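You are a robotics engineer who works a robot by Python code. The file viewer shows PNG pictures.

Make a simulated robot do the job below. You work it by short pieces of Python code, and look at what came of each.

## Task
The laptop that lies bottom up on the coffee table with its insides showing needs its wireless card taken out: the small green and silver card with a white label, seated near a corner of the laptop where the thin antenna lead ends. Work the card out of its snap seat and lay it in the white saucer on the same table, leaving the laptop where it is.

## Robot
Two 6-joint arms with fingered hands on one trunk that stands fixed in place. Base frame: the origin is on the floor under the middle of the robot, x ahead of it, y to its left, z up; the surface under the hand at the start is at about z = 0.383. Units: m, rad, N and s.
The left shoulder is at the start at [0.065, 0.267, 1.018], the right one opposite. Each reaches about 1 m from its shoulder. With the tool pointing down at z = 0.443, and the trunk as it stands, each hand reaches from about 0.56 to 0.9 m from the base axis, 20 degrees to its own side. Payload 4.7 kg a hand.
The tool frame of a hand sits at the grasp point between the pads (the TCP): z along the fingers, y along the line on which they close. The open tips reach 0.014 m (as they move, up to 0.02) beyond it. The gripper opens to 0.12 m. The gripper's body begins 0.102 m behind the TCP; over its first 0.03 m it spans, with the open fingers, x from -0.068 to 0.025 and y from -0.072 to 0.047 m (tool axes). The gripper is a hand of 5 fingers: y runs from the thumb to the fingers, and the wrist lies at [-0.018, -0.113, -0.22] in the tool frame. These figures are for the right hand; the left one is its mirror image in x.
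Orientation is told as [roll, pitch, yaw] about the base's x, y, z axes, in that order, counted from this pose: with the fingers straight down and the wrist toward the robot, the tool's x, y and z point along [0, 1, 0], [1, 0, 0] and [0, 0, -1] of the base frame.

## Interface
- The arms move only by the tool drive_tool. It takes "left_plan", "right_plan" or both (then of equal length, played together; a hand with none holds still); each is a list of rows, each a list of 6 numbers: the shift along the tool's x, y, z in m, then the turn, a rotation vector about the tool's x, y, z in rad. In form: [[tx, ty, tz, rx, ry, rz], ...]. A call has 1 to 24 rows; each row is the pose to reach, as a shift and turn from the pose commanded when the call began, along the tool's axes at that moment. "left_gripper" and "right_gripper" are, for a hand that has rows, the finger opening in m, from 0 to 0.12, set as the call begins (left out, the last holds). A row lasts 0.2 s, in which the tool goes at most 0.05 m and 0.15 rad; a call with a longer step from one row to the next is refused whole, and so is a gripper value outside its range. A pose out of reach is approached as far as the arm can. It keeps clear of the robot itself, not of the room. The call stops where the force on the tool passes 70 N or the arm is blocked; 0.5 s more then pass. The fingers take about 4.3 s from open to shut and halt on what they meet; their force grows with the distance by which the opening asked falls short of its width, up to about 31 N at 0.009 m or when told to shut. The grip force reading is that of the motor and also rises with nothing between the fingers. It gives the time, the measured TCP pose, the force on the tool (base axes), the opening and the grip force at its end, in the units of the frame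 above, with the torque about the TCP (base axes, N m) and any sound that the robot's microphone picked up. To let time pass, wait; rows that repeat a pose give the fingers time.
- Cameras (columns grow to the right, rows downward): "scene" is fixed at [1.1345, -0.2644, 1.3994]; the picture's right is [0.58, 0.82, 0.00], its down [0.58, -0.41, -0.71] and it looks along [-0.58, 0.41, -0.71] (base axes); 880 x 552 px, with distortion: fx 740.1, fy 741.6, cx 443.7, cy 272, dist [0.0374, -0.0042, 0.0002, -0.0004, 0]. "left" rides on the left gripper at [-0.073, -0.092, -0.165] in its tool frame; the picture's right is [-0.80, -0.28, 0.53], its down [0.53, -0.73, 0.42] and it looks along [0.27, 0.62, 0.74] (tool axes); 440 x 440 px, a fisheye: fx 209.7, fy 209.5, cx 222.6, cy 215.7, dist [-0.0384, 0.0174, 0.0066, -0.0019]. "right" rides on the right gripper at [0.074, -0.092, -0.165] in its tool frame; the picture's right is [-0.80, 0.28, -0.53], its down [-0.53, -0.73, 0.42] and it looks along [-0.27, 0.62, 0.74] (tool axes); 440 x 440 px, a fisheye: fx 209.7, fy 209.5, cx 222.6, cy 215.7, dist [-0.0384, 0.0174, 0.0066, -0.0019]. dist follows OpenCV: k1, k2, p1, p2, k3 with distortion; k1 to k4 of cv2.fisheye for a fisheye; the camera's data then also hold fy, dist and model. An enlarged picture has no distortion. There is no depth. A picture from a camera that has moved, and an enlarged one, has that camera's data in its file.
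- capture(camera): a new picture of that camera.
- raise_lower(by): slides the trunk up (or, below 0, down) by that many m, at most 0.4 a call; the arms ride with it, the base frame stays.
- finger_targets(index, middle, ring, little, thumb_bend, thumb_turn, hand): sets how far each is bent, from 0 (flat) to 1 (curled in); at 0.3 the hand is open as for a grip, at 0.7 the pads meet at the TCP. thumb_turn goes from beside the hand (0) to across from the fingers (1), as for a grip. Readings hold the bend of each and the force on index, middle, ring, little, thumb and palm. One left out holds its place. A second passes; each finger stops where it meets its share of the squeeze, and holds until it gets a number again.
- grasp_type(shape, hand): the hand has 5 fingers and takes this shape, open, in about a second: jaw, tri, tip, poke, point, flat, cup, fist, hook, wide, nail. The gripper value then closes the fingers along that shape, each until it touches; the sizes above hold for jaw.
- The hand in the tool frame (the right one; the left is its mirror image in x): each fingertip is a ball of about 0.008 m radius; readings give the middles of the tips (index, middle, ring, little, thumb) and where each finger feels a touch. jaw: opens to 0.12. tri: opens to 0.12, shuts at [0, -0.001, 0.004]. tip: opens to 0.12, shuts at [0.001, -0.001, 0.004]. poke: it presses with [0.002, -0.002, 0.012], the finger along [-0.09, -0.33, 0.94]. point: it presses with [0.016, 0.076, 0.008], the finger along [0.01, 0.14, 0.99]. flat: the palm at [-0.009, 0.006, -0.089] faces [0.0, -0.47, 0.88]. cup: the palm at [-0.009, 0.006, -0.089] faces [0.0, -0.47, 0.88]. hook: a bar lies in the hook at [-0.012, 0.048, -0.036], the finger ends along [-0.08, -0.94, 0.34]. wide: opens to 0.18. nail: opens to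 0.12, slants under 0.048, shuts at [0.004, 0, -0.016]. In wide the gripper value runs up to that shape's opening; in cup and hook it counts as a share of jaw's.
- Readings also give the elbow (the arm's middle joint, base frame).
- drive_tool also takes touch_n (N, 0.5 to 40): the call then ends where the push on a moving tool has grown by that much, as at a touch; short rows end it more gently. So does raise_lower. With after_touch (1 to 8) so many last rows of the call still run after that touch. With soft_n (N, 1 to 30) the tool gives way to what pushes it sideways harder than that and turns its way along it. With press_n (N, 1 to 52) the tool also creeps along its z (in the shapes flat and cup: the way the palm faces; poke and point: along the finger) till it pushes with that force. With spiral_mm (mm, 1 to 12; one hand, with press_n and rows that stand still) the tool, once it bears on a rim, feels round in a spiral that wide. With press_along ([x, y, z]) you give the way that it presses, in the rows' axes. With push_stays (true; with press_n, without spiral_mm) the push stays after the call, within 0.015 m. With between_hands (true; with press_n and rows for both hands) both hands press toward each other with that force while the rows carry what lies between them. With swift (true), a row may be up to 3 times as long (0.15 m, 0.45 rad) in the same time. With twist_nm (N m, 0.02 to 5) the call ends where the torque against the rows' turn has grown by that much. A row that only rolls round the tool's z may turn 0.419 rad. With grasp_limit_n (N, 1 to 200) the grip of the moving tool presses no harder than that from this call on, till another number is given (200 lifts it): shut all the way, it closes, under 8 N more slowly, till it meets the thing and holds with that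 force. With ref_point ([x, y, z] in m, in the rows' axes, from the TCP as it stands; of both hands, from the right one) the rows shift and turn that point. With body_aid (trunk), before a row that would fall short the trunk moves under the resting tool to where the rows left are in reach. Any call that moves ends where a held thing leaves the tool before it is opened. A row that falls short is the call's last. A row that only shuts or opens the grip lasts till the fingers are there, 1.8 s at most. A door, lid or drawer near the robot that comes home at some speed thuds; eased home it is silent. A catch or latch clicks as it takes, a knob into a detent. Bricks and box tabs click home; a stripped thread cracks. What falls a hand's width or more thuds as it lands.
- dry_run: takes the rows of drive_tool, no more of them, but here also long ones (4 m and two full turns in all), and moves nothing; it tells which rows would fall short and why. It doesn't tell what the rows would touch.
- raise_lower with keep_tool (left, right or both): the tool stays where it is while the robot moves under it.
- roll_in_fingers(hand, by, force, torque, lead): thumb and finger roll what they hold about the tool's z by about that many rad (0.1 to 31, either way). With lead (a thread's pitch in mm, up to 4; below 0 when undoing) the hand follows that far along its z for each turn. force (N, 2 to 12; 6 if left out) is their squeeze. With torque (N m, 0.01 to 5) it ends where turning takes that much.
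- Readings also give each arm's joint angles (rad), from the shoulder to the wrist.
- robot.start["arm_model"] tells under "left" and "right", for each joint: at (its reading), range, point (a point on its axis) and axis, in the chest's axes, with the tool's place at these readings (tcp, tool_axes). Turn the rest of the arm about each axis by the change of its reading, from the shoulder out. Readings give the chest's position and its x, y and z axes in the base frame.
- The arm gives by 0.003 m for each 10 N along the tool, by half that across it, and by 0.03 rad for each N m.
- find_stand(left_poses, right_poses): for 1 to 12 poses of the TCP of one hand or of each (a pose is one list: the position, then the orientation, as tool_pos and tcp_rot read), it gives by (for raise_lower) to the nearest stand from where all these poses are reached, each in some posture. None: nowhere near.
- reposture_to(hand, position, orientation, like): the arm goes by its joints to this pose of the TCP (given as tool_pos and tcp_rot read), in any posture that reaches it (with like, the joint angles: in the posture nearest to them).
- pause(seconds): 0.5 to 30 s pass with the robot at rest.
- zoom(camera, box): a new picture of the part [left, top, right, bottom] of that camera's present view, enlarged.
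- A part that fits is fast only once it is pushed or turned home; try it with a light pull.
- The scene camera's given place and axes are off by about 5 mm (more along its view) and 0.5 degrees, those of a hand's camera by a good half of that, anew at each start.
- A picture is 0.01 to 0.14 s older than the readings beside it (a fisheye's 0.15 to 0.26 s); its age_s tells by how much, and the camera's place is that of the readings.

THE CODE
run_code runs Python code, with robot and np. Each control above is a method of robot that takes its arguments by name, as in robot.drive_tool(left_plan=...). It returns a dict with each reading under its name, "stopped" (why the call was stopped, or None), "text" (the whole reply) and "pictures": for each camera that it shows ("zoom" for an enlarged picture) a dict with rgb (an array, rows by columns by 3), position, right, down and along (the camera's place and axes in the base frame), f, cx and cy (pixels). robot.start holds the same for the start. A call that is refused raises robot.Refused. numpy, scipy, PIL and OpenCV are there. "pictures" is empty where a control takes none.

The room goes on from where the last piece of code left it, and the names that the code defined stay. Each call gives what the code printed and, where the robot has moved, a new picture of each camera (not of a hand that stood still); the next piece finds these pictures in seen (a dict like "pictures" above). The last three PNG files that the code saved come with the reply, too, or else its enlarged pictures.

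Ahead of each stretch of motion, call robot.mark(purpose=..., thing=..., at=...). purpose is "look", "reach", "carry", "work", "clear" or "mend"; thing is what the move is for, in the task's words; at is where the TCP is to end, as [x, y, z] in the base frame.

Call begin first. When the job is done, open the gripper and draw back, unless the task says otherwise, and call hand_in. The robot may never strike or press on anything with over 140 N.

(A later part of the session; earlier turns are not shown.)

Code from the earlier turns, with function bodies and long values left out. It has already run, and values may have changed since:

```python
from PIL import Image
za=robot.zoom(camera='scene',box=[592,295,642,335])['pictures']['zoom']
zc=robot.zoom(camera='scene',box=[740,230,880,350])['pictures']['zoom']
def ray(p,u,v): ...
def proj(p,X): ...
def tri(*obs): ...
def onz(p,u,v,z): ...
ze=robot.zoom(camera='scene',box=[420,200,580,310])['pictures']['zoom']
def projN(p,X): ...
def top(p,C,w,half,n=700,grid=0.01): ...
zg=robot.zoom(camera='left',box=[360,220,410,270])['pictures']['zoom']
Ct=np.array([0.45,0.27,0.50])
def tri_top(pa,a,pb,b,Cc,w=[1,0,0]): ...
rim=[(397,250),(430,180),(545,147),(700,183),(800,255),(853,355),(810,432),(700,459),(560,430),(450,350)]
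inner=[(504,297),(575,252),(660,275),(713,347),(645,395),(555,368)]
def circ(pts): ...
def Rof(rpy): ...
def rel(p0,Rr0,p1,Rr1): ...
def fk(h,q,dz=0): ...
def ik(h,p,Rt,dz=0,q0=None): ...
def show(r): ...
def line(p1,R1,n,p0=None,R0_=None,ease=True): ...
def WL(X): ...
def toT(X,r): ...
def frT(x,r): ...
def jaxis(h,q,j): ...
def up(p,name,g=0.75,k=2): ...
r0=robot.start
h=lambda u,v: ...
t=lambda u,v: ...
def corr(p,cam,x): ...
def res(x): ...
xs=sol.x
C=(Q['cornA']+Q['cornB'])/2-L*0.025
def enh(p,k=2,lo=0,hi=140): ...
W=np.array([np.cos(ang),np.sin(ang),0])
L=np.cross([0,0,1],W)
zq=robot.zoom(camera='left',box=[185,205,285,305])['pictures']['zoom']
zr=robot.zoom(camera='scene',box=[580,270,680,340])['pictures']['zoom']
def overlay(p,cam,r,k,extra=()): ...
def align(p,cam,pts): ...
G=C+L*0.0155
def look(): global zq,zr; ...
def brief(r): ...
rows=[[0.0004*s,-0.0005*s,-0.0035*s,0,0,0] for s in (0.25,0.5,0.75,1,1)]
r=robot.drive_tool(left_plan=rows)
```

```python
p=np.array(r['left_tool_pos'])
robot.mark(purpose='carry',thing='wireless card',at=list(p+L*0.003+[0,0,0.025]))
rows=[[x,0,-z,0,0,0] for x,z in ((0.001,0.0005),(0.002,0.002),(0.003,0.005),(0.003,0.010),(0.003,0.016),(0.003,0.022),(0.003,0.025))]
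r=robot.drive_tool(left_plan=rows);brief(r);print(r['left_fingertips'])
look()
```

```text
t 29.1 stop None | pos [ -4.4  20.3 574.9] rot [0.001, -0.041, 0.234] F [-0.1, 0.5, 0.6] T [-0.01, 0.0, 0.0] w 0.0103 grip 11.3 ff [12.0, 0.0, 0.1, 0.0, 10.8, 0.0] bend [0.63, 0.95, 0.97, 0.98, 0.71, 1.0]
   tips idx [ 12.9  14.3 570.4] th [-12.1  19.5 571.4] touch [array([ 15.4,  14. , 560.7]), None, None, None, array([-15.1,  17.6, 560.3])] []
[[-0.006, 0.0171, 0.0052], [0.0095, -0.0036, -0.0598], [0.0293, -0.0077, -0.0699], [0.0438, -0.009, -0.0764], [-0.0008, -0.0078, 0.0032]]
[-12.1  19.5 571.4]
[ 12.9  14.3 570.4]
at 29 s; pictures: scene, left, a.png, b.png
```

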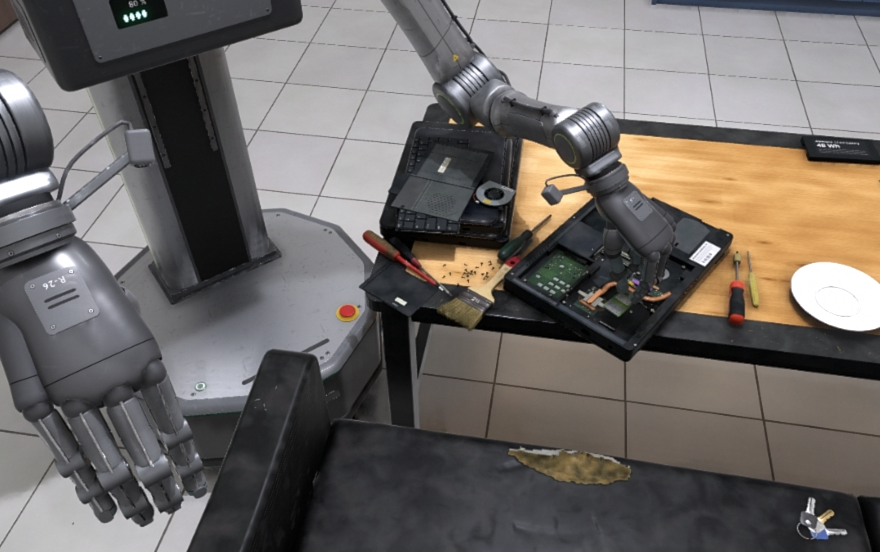

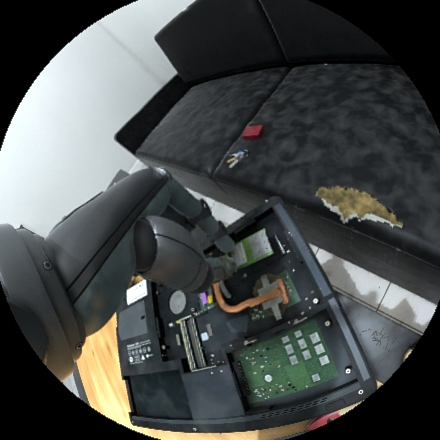

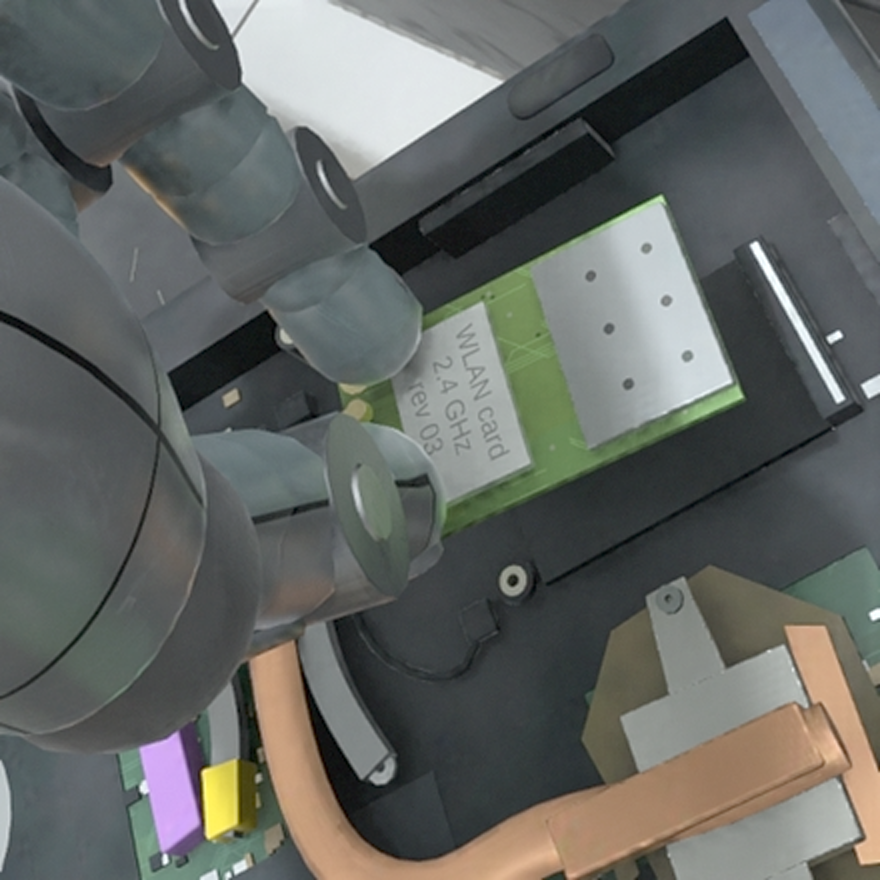

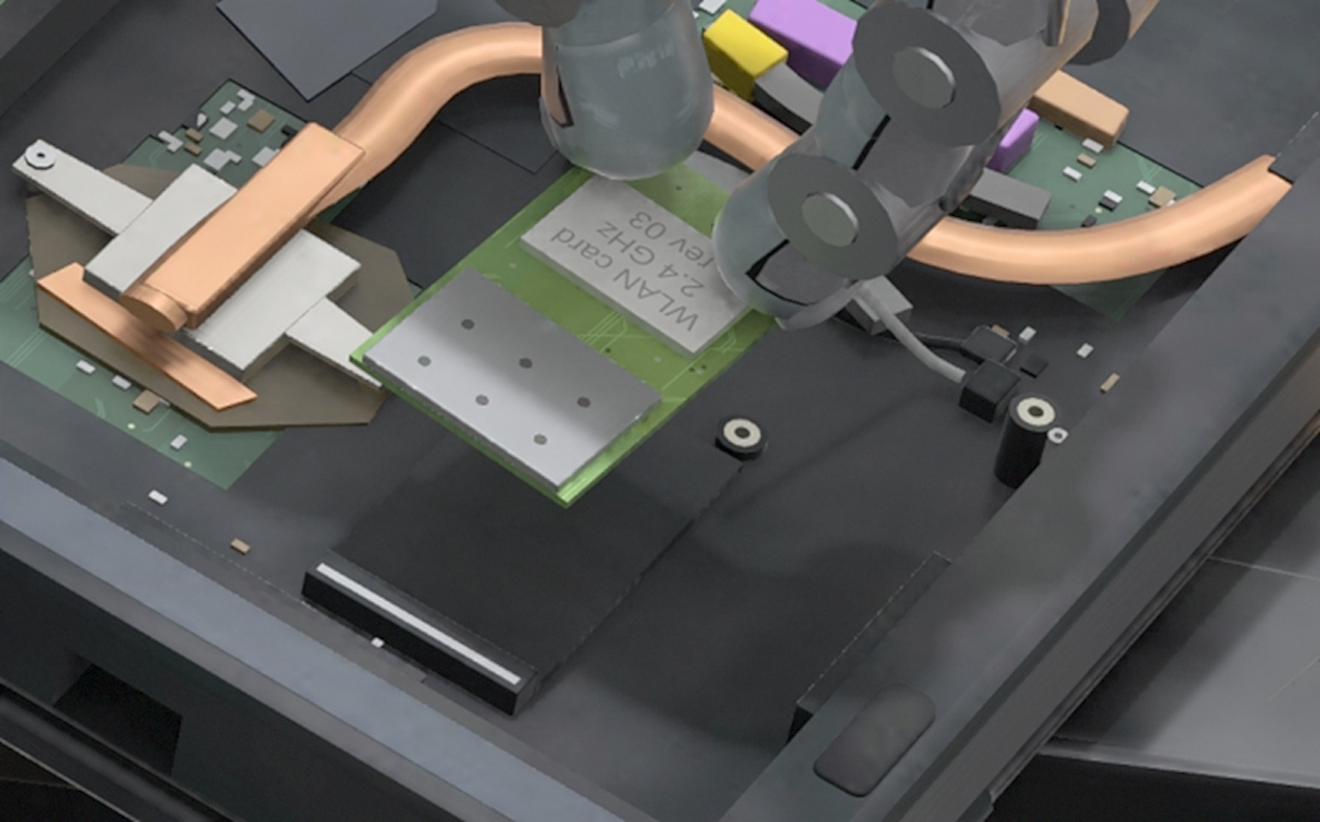

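```python
q1=robot.zoom(camera='left',box=[208,236,244,272])['pictures']['zoom']
q5=robot.zoom(camera='scene',box=[618,285,663,315])['pictures']['zoom']
Image.fromarray(enh(q1,2,hi=200)).save('a.png');Image.fromarray(enh(q5,1.5,hi=190)).save('b.png')
Rn=robot.capture(camera='right')['pictures']['right'];print(proj(Rn,C+[0,0,0.03]))
zac=corr(za,'s',xs)
print([WL(onz(zac,*uv,0.529)) for uv in ((586,178),(606,158),(613,130),(640,112),(690,108),(760,130),(851,169))])
```

```text
[-40.3281 172.1525]
[array([  4.4,  22.6, 529. ]), array([  4.5,  26.8, 529. ]), array([  2.8,  31.2, 529. ]), array([  3.7,  35.8, 529. ]), array([  7.8,  40.1, 529. ]), array([ 15.8,  42.3, 529. ]), array([ 27. ,  43.8, 529. ])]
at 29 s; pictures: a.png, b.png
```

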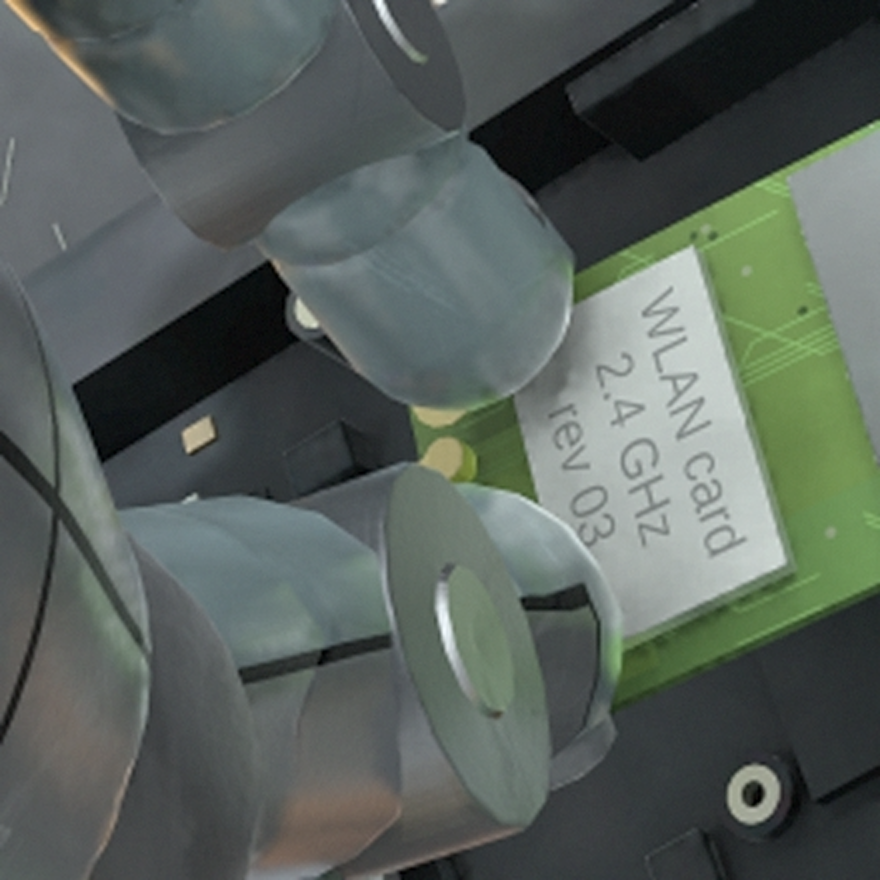

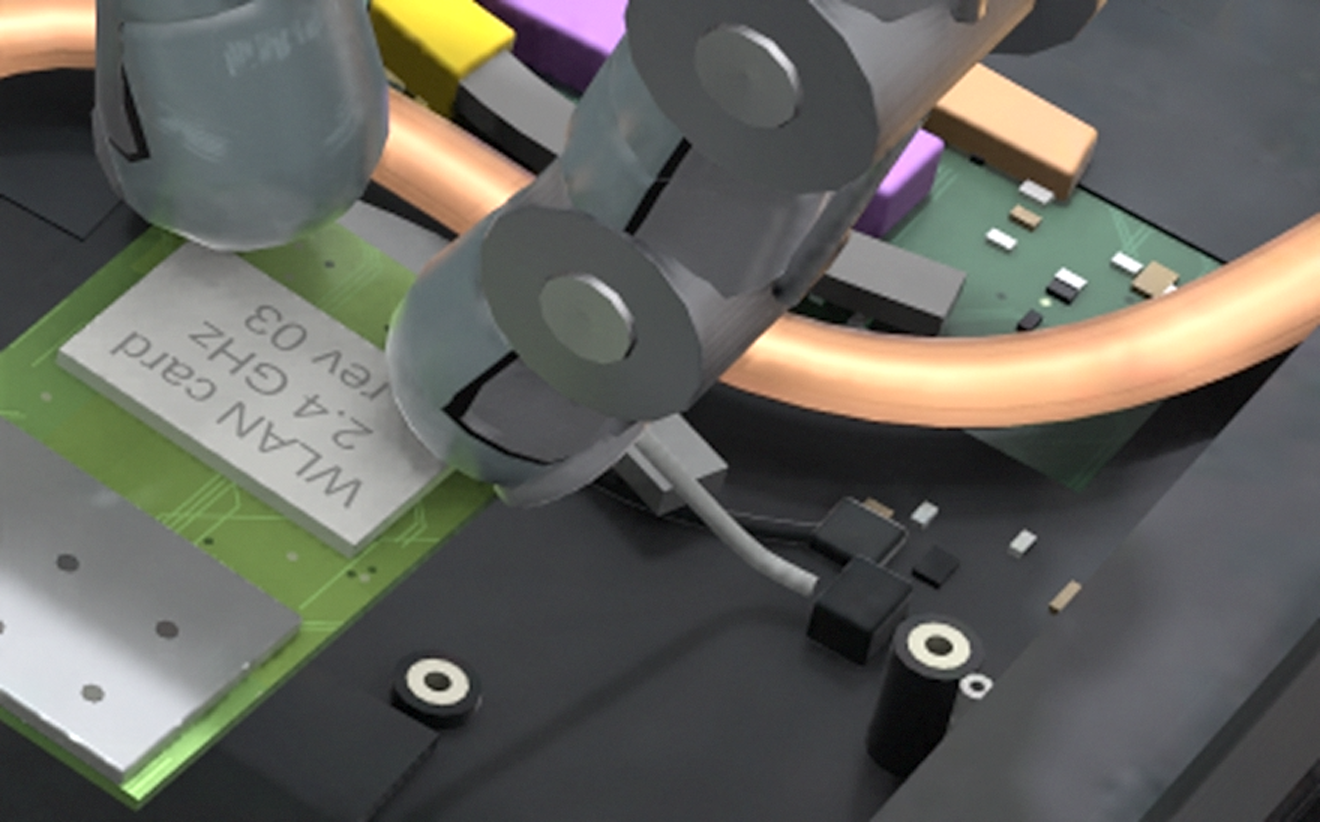

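```python
p=np.array(r['left_tool_pos'])
robot.mark(purpose='work',thing='wireless card',at=list(p+[0,0,0.012]))
rows=[[0,0,-0.0015*(i+1),0,0,0] for i in range(8)]
r=robot.drive_tool(left_plan=rows,touch_n=2);brief(r);print(r['left_fingertips'])
look()
```

```text
t 31.1 stop None | pos [ -4.1  21.6 586. ] rot [0.001, -0.039, 0.234] F [1.5, 0.7, -1.8] T [-0.01, 0.02, -0.01] w 0.0103 grip 11.8 ff [12.7, 0.0, 0.1, 0.1, 10.7, 0.0] bend [0.62, 0.95, 0.97, 0.98, 0.71, 1.0]
   tips idx [ 13.3  14.6 580.9] th [-11.8  20.8 582.5] touch [array([ 15.6,  15.6, 571.9]), None, None, None, array([-14.8,  18.2, 571.6])] []
[[-0.007, 0.0172, 0.0058], [0.0095, -0.0036, -0.0598], [0.0293, -0.0077, -0.0699], [0.0438, -0.009, -0.0764], [-0.0008, -0.0078, 0.0032]]
[-11.8  20.8 582.5]
[ 13.3  14.6 580.9]
at 31 s; pictures: scene, left, a.png, b.png
```

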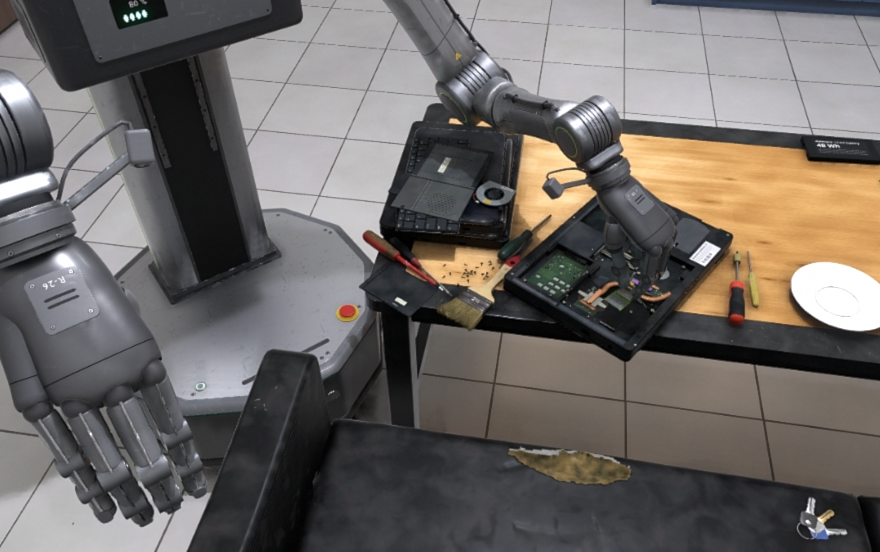

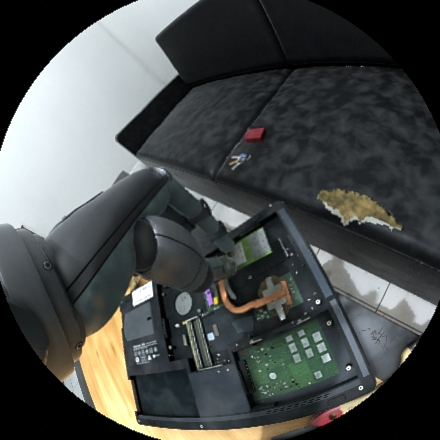

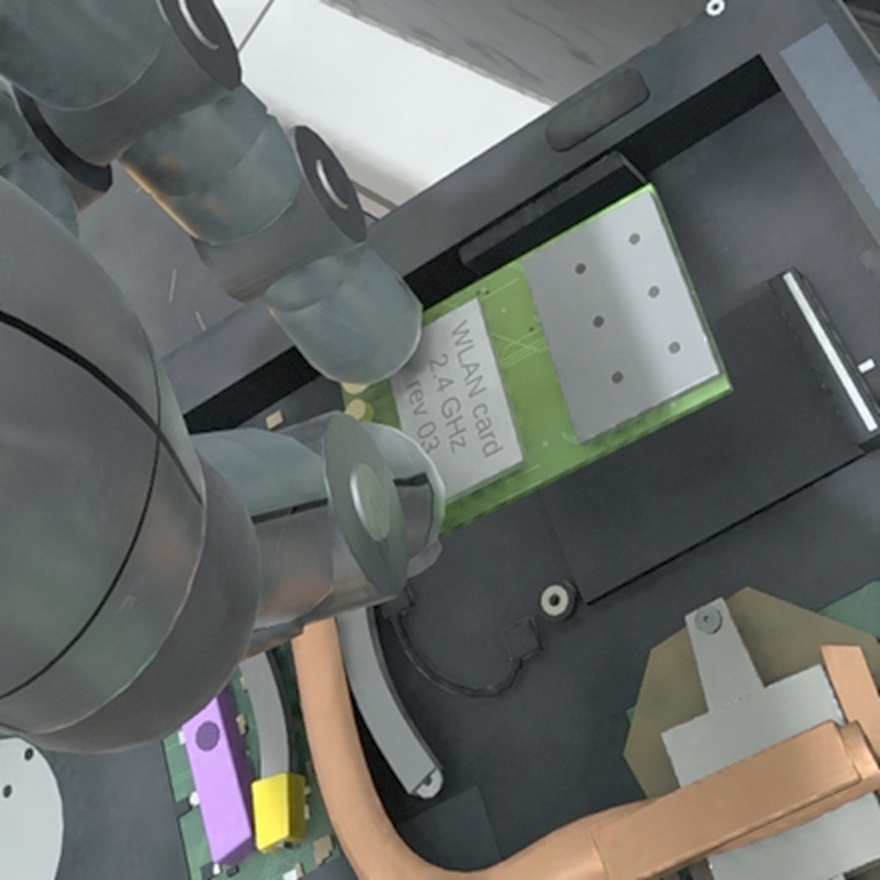

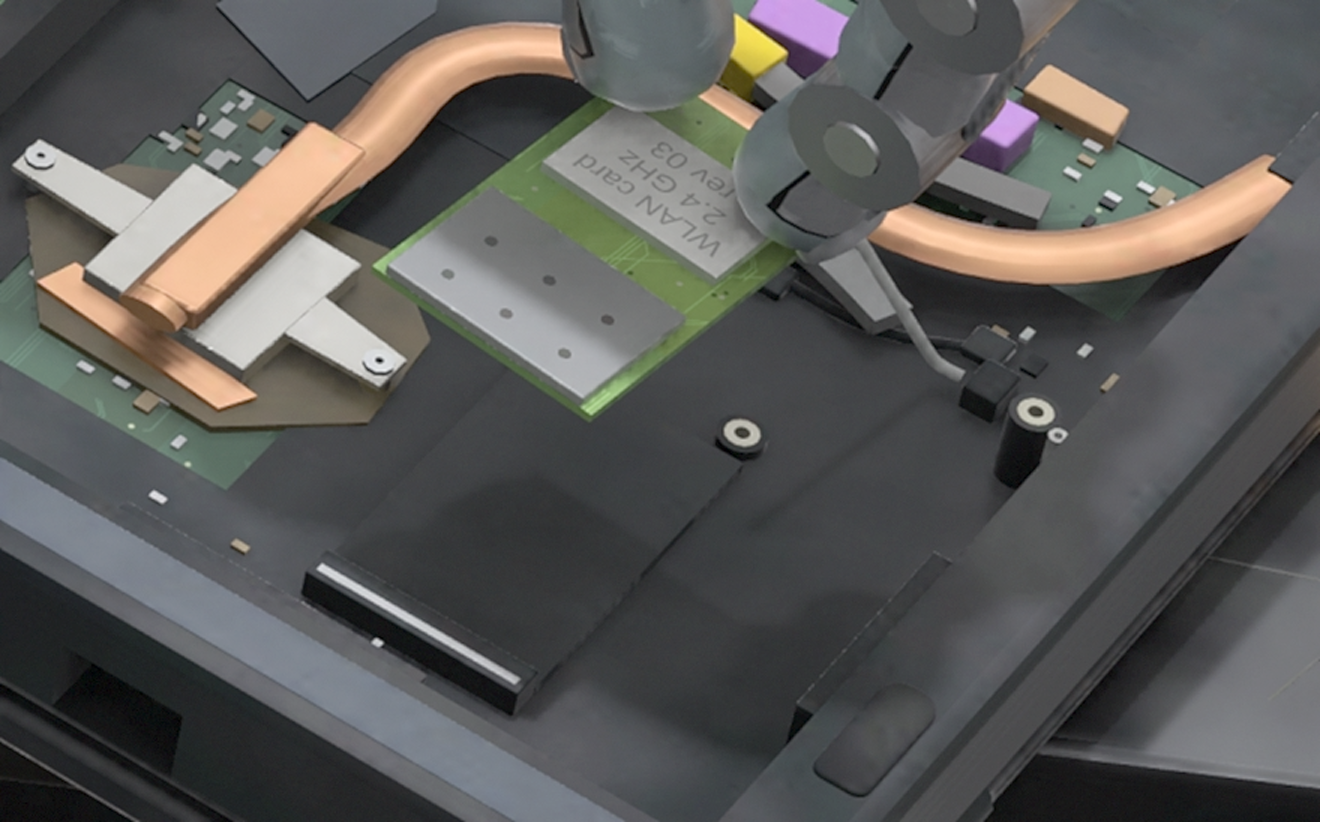

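```python
p=np.array(r['left_tool_pos'])
robot.mark(purpose='work',thing='wireless card',at=list(p+0.005*(-0.3*L-0.65*W+np.array([0,0,0.7]))))
rows=[[-0.3*d,-0.65*d,-0.7*d,0,0,0] for d in np.arange(1,8)*0.0007]
r=robot.drive_tool(left_plan=rows,touch_n=3.5);brief(r);print(r['left_fingertips'])
look()
```

```text
t 32.7 stop None | pos [ -6.8  20.4 588.8] rot [0.001, -0.039, 0.236] F [0.8, -0.1, -1.6] T [0.0, 0.02, 0.0] w 0.0103 grip 11.0 ff [12.3, 0.0, 0.0, 0.1, 10.3, 0.0] bend [0.62, 0.95, 0.97, 0.98, 0.71, 1.0]
   tips idx [ 11.3  14.  584. ] th [-13.4  20.8 585.4] touch [array([ 13.9,  15.8, 574.5]), None, None, None, array([-16.4,  18.3, 574.6])] []
[[-0.0064, 0.0178, 0.0055], [0.0095, -0.0036, -0.0598], [0.0293, -0.0077, -0.0699], [0.0438, -0.009, -0.0764], [0.0004, -0.0068, 0.0031]]
[-13.4  20.8 585.4]
[ 11.3  14.  584. ]
at 33 s; pictures: scene, left, a.png, b.png
```

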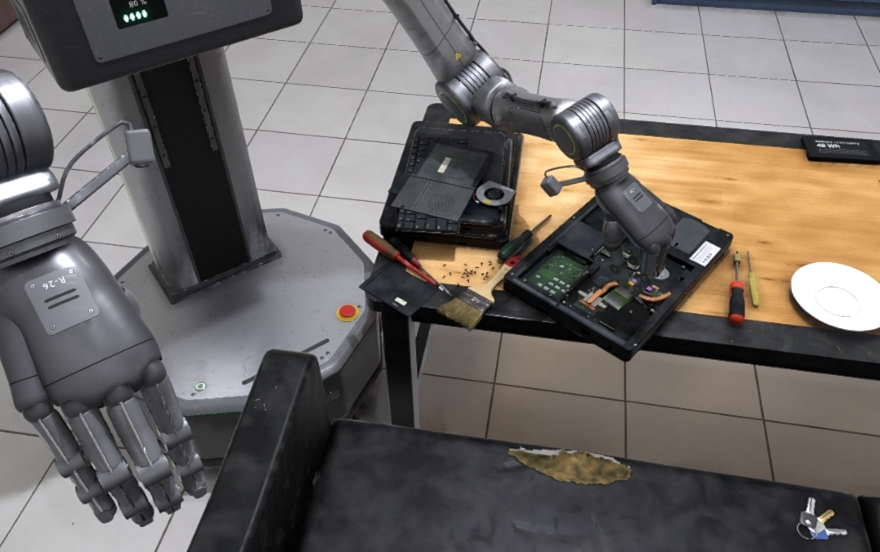

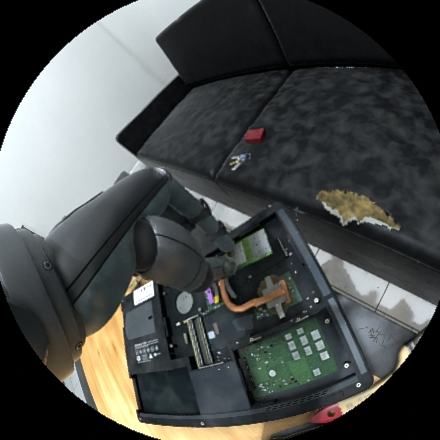

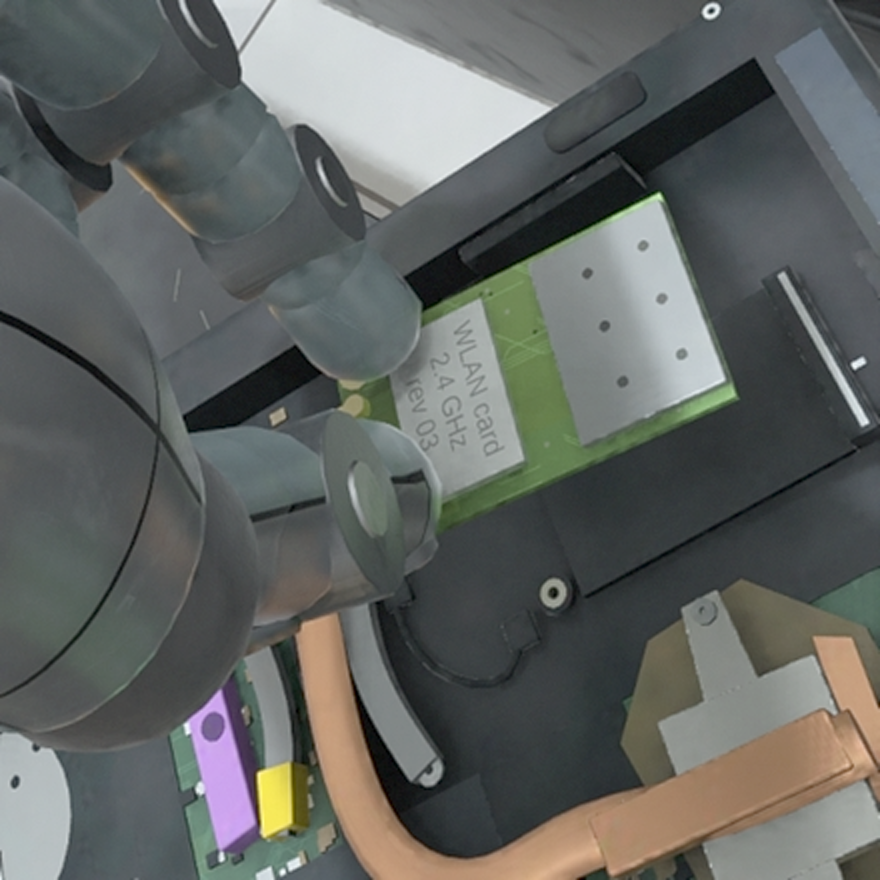

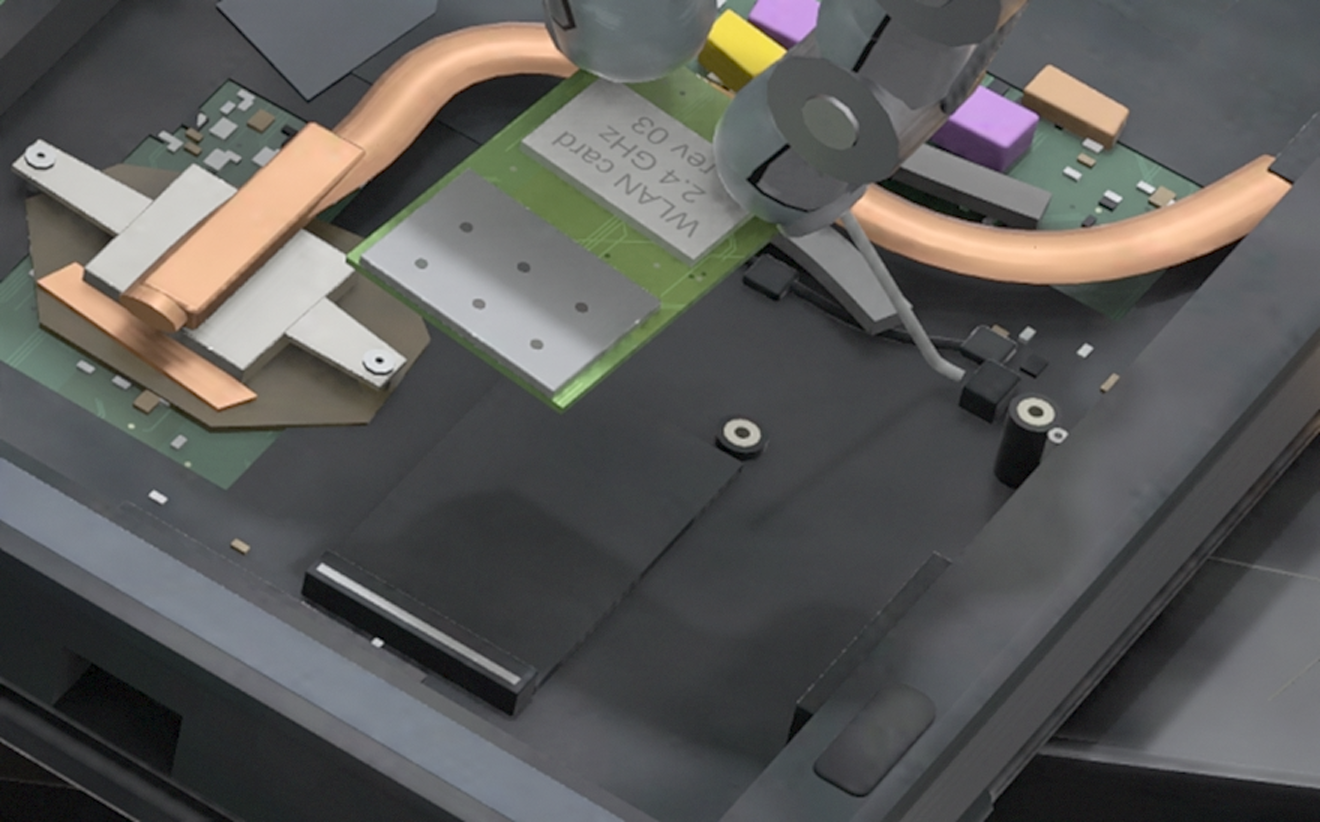

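```python
p=np.array(r['left_tool_pos'])
robot.mark(purpose='work',thing='wireless card',at=list(p+0.010*(-0.3*L-0.65*W+np.array([0,0,0.7]))))
rows=[[-0.3*d,-0.65*d,-0.7*d,0,0,0] for d in np.arange(1,9)*0.00125]
r=robot.drive_tool(left_plan=rows,touch_n=3.5);brief(r);print(r['left_fingertips'])
def look():
    global zq,zr
    zq=robot.zoom(camera='left',box=[185,205,285,305])['pictures']['zoom']
    zr=robot.zoom(camera='scene',box=[580,270,680,336])['pictures']['zoom']
    up(zq,'a.png',g=0.65);up(zr,'b.png',g=0.65,k=1.5)
look()
```

```text
t 34.7 stop None | pos [-14.   17.3 596.1] rot [0.001, -0.039, 0.236] F [1.1, 1.2, -2.4] T [0.03, -0.01, -0.03] w 0.0104 grip 10.7 ff [12.1, 0.1, 0.1, 0.0, 10.4, 0.0] bend [0.62, 0.95, 0.97, 0.98, 0.71, 1.0]
   tips idx [  4.   10.9 591.3] th [-20.7  17.7 592.7] touch [array([  6.2,  11.7, 581.6]), None, None, None, array([-23.5,  15.1, 582.4])] []
[[-0.0064, 0.0178, 0.0055], [0.0095, -0.0036, -0.0598], [0.0293, -0.0077, -0.0699], [0.0438, -0.009, -0.0764], [0.0004, -0.0068, 0.0031]]
at 35 s; pictures: scene, left, a.png, b.png
```

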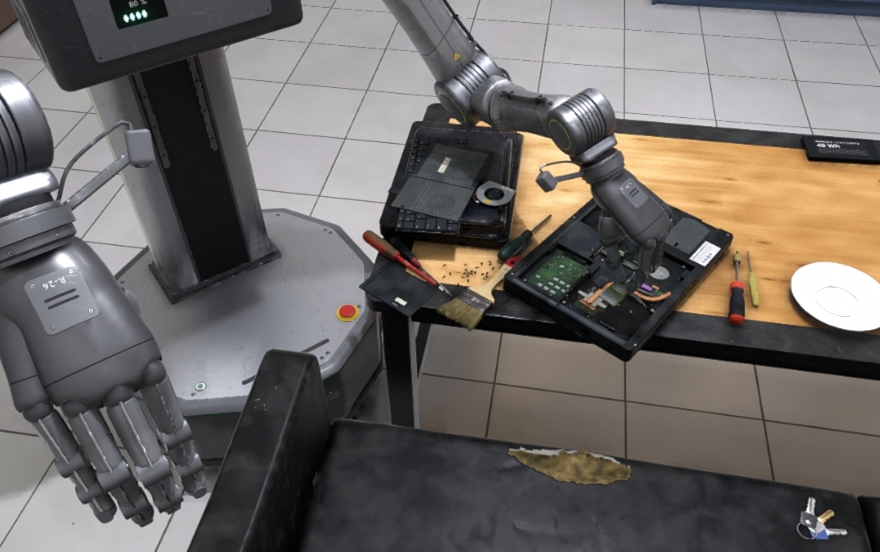

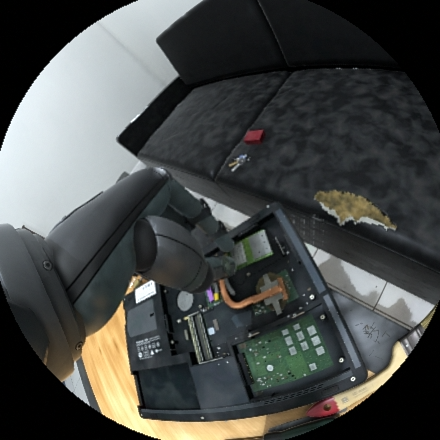

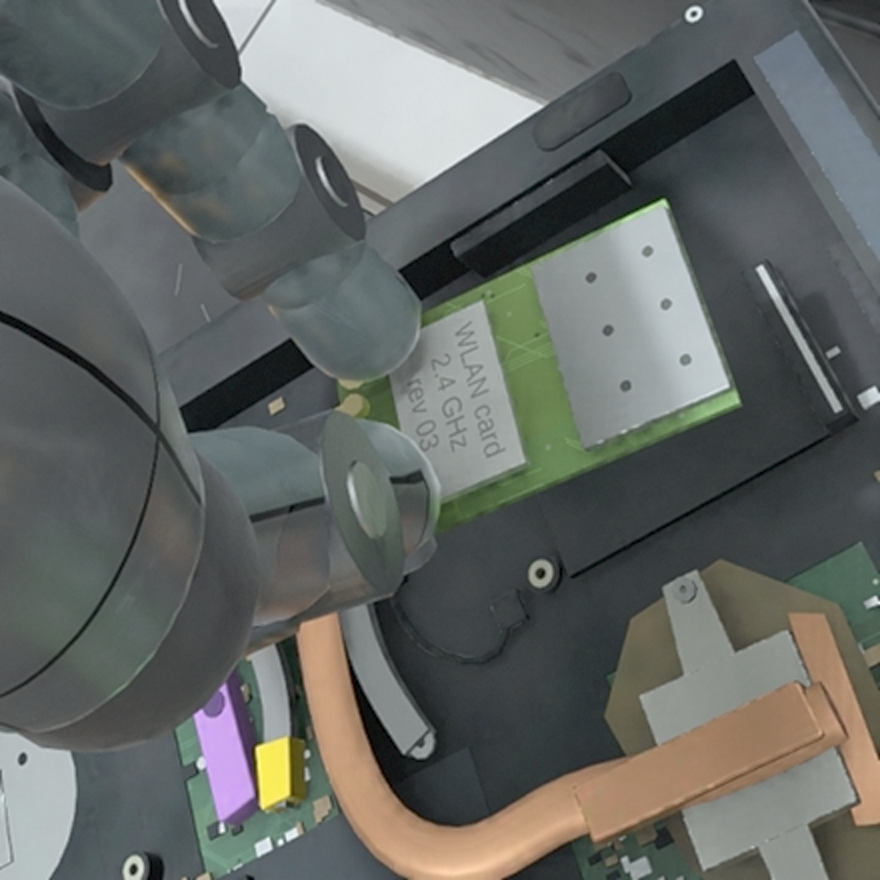

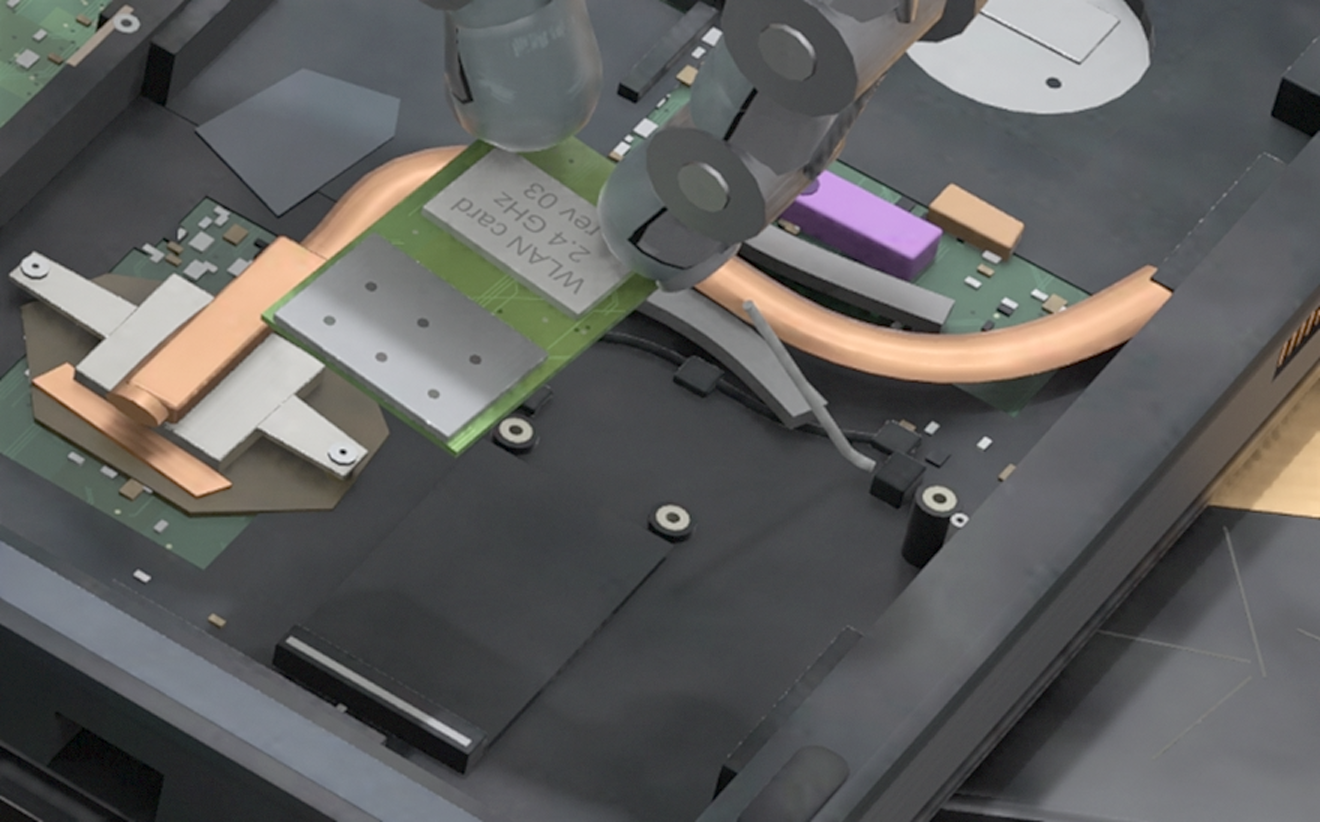

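```python
p=np.array(r['left_tool_pos'])
robot.mark(purpose='work',thing='wireless card',at=list(p+0.016*(-0.3*L-0.65*W+np.array([0,0,0.7]))))
rows=[[-0.3*d,-0.65*d,-0.7*d,0,0,0] for d in np.arange(1,9)*0.002]
r=robot.drive_tool(left_plan=rows,touch_n=3.5);brief(r);print(r['left_fingertips'])
look()
```

```text
t 36.8 stop None | pos [-25.1  11.5 606.6] rot [0.001, -0.041, 0.234] F [-0.7, -0.1, 0.1] T [0.0, 0.01, 0.0] w 0.0103 grip 11.5 ff [11.9, 0.0, 0.1, 0.0, 10.9, 0.0] bend [0.62, 0.95, 0.97, 0.98, 0.71, 1.0]
   tips idx [ -7.1   5.1 601.8] th [-31.8  11.9 603.2] touch [array([ -4.3,   6.9, 591.8]), None, None, None, array([-34.6,   9.7, 592.3])] ['heard: rip']
[[-0.0064, 0.0178, 0.0055], [0.0095, -0.0036, -0.0598], [0.0293, -0.0077, -0.0699], [0.0438, -0.009, -0.0764], [0.0004, -0.0068, 0.0031]]
at 37 s; pictures: scene, left, a.png, b.png
```

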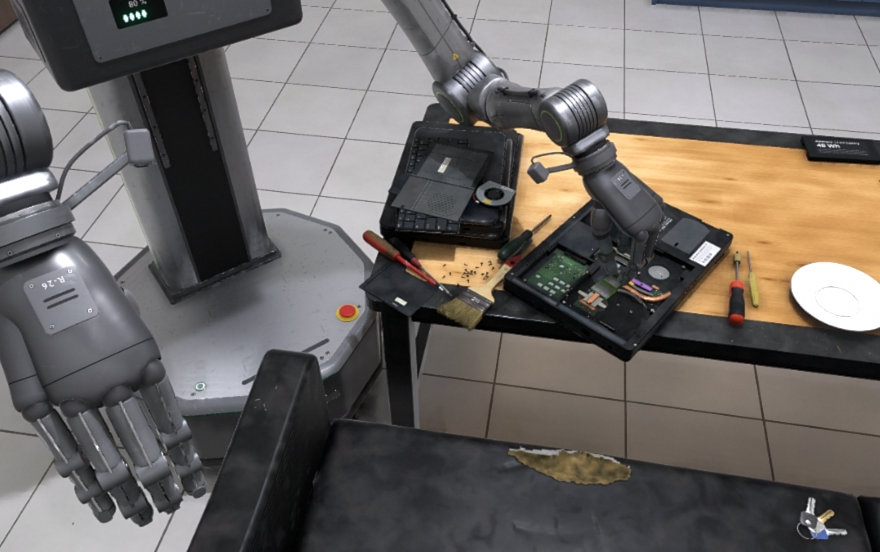

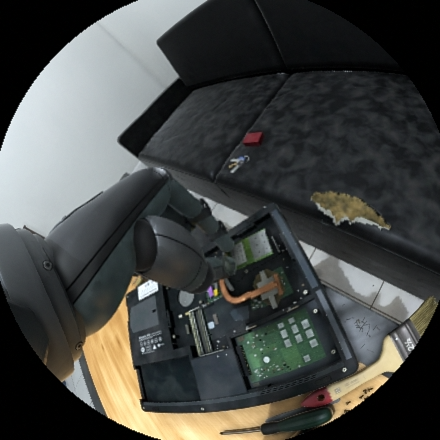

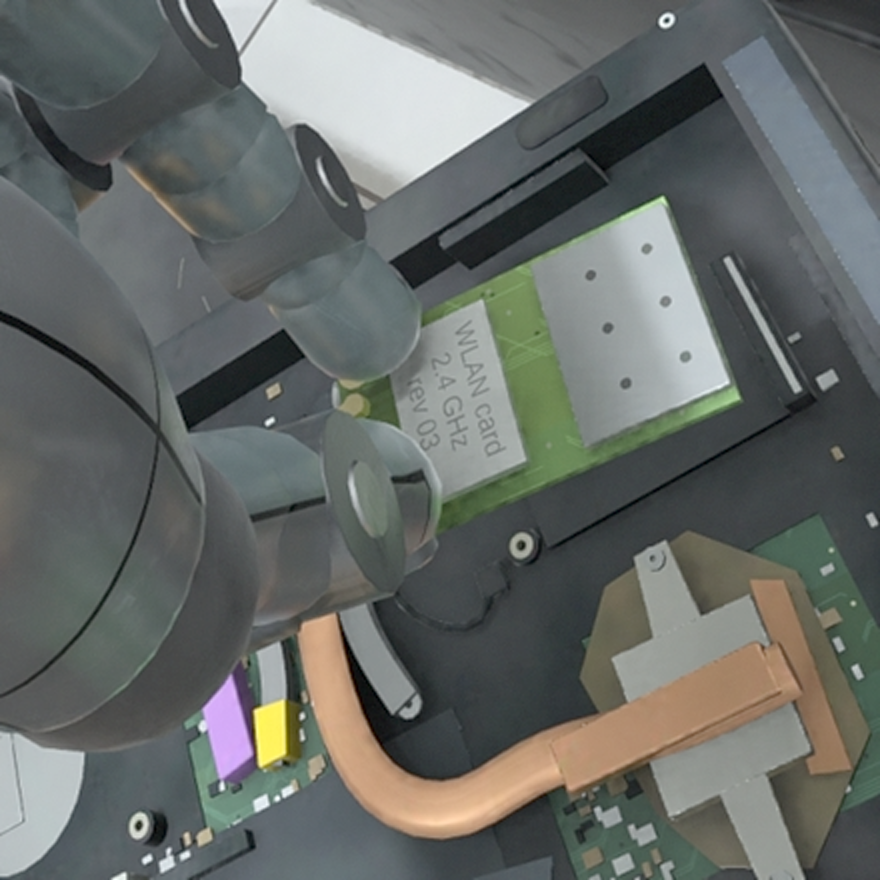

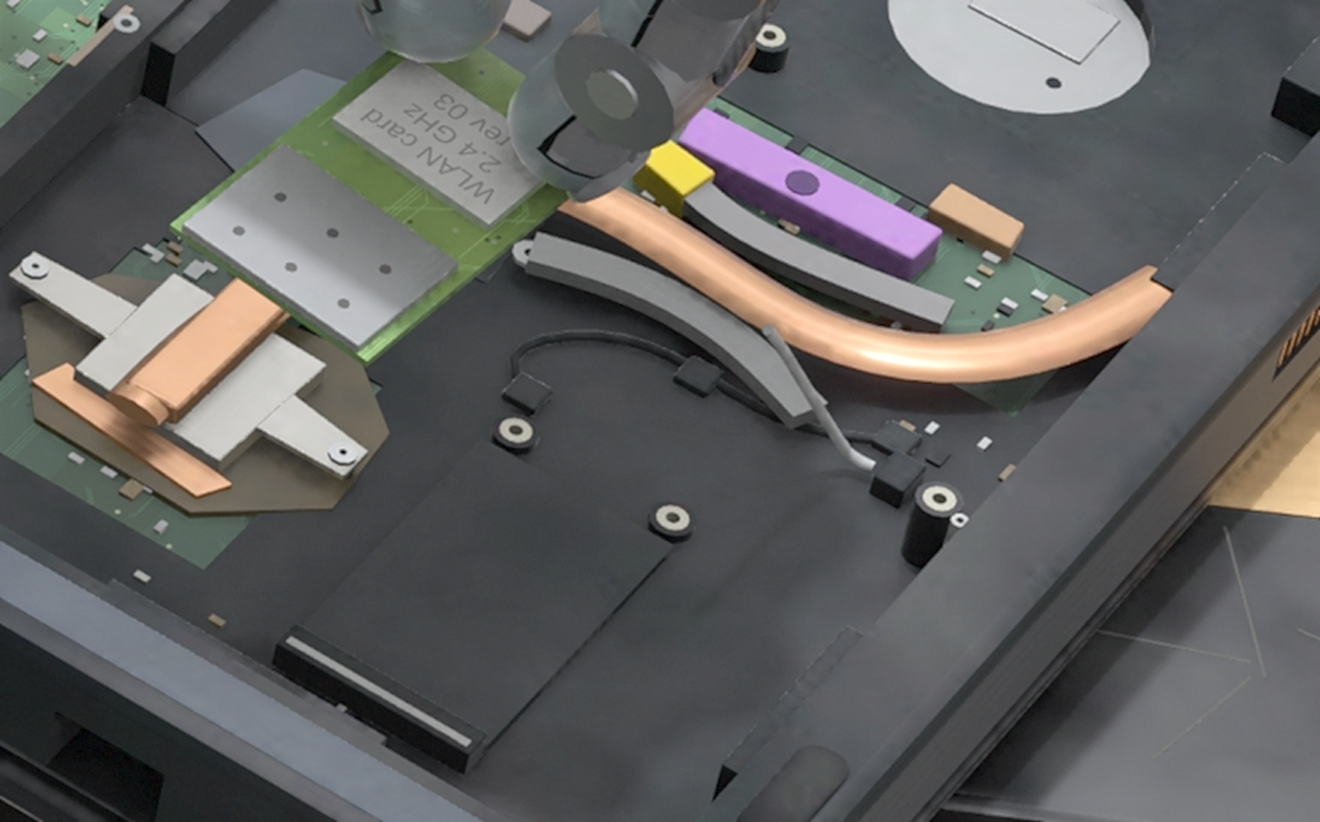

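```python
zcc=corr(zc,'s',xs)
Xs=tri((corr(ze,'s',xs),*proj(ze,Ct+np.array([-37,3.5,0])*1e-3)),(corr(zg,r0,xs),*proj(zg,Ct+np.array([-22.5,-4.5,0])*1e-3)));print('table',Xs)
for z in (0.506,0.510,0.514,0.522,0.526):
    print(z,circ([onz(zcc,*q,z) for q in rim]),circ([onz(zcc,*q,z) for q in inner]))
# card in the tool frame
zqc=corr(zq,r,xs);zrc=corr(zr,'s',xs)
cp={k:tri((zqc,*h(*a)),(zrc,*t(*b))) for k,(a,b) in {'c+':((665,197),(366,360)),'c-':((742,401),(170,224)),'l3':((483,300),(489,222)),'l4':((526,462),(332,119))}.items()}
for k,(X,e) in cp.items(): print(k,WL(X),toT(X,r),e)
qn=r['left_joint angles']
for P_,rp,dz in (([0.77,0.63,0.60],[0,-0.10,0.5],0.05),([0.78,0.65,0.60],[0,-0.12,0.55],0.05),([0.78,0.65,0.60],[0,-0.12,0.55],-0.17),([0.77,0.63,0.60],[0,-0.10,0.5],-0.17),([0.82,0.735,0.56],[0,-0.12,0.6],-0.17),([0.82,0.735,0.525],[0,-0.12,0.6],-0.17),([0.82,0.735,0.525],[0,-0.12,0.8],-0.17),([0.82,0.735,0.525],[0,-0.10,0.7],-0.17)):
    q,e=ik('left',np.array(P_),Rof(rp),dz,qn);print(P_,rp,dz,q,round(e,4),fk('left',q,dz)[2][3])
```

```text
table (array([0.4177, 0.267 , 0.5062]), [np.float64(0.00011441623690354474), np.float64(0.00011441623690353144)])
0.506 (array([0.831 , 0.7448]), np.float64(0.07677566038036365)) (array([0.8357, 0.7301]), np.float64(0.03509246380925469))
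0.51 (array([0.8324, 0.7403]), np.float64(0.07643496223986732)) (array([0.8371, 0.7257]), np.float64(0.03493673819118057))
0.514 (array([0.8338, 0.7358]), np.float64(0.07609426409937749)) (array([0.8384, 0.7212]), np.float64(0.03478101257312426))
0.522 (array([0.8365, 0.7267]), np.float64(0.07541286781838163)) (array([0.8411, 0.7123]), np.float64(0.03446956133697427))
0.526 (array([0.8379, 0.7222]), np.float64(0.07507216967788509)) (array([0.8425, 0.7079]), np.float64(0.03431383571891098))
c+ [ -8.4 -34.8 588.8] [-0.0464  0.016   0.0184] [np.float64(0.0009364473535184612), np.float64(0.0009364473535184086)]
c- [-38.5 -31.6 589.6] [-0.0431 -0.0141  0.0164] [np.float64(0.0009134125544254082), np.float64(0.0009134125544253739)]
l3 [ -8.6  -7.4 591.1] [-0.0189  0.0159  0.0161] [np.float64(0.0009523726541276746), np.float64(0.0009523726541276622)]
l4 [-32.4  -4.7 591.5] [-0.0162 -0.0079  0.0148] [np.float64(0.0012150487954678455), np.float64(0.0012150487954679242)]
[0.77, 0.63, 0.6] [0, -0.1, 0.5] 0.05 [ 0.5703  0.6617  0.      0.9867  0.3326 -0.9406  0.395 ] 0.0 [0.3248 0.5036 0.8108]
[0.78, 0.65, 0.6] [0, -0.12, 0.55] 0.05 [ 0.6106  0.6649  0.      0.8905  0.3008 -0.8845  0.4228] 0.0 [0.3379 0.5016 0.8216]
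[0.78, 0.65, 0.6] [0, -0.12, 0.55] -0.17 [ 0.7315  0.8534  0.      1.2182  0.4294 -1.3408  0.4492] 0.0 [0.3516 0.5523 0.6814]
[0.77, 0.63, 0.6] [0, -0.1, 0.5] -0.17 [ 0.7069  0.8554  0.      1.2892  0.469  -1.3842  0.4375] 0.0 [0.3446 0.5549 0.6754]
[0.82, 0.735, 0.56] [0, -0.12, 0.6] -0.17 [ 0.9312  0.836   0.      0.6233  0.4191 -0.9946  0.2394] 0.0 [0.4017 0.5288 0.7357]
[0.82, 0.735, 0.525] [0, -0.12, 0.6] -0.17 [ 0.9201  0.8109  0.      0.5556  0.4165 -0.9142  0.2278] 0.0 [0.4036 0.522  0.7264]
[0.82, 0.735, 0.525] [0, -0.12, 0.8] -0.17 [ 0.9417  0.7757  0.      0.5572  0.2081 -0.9759  0.5026] 0.0 [0.4139 0.5084 0.7254]
[0.82, 0.735, 0.525] [0, -0.1, 0.7] -0.17 [ 0.9535  0.7938  0.      0.5168  0.317  -0.9416  0.3489] 0.0 [0.4134 0.5132 0.7333]
at 37 s; pictures: none, as the robot has not moved
```

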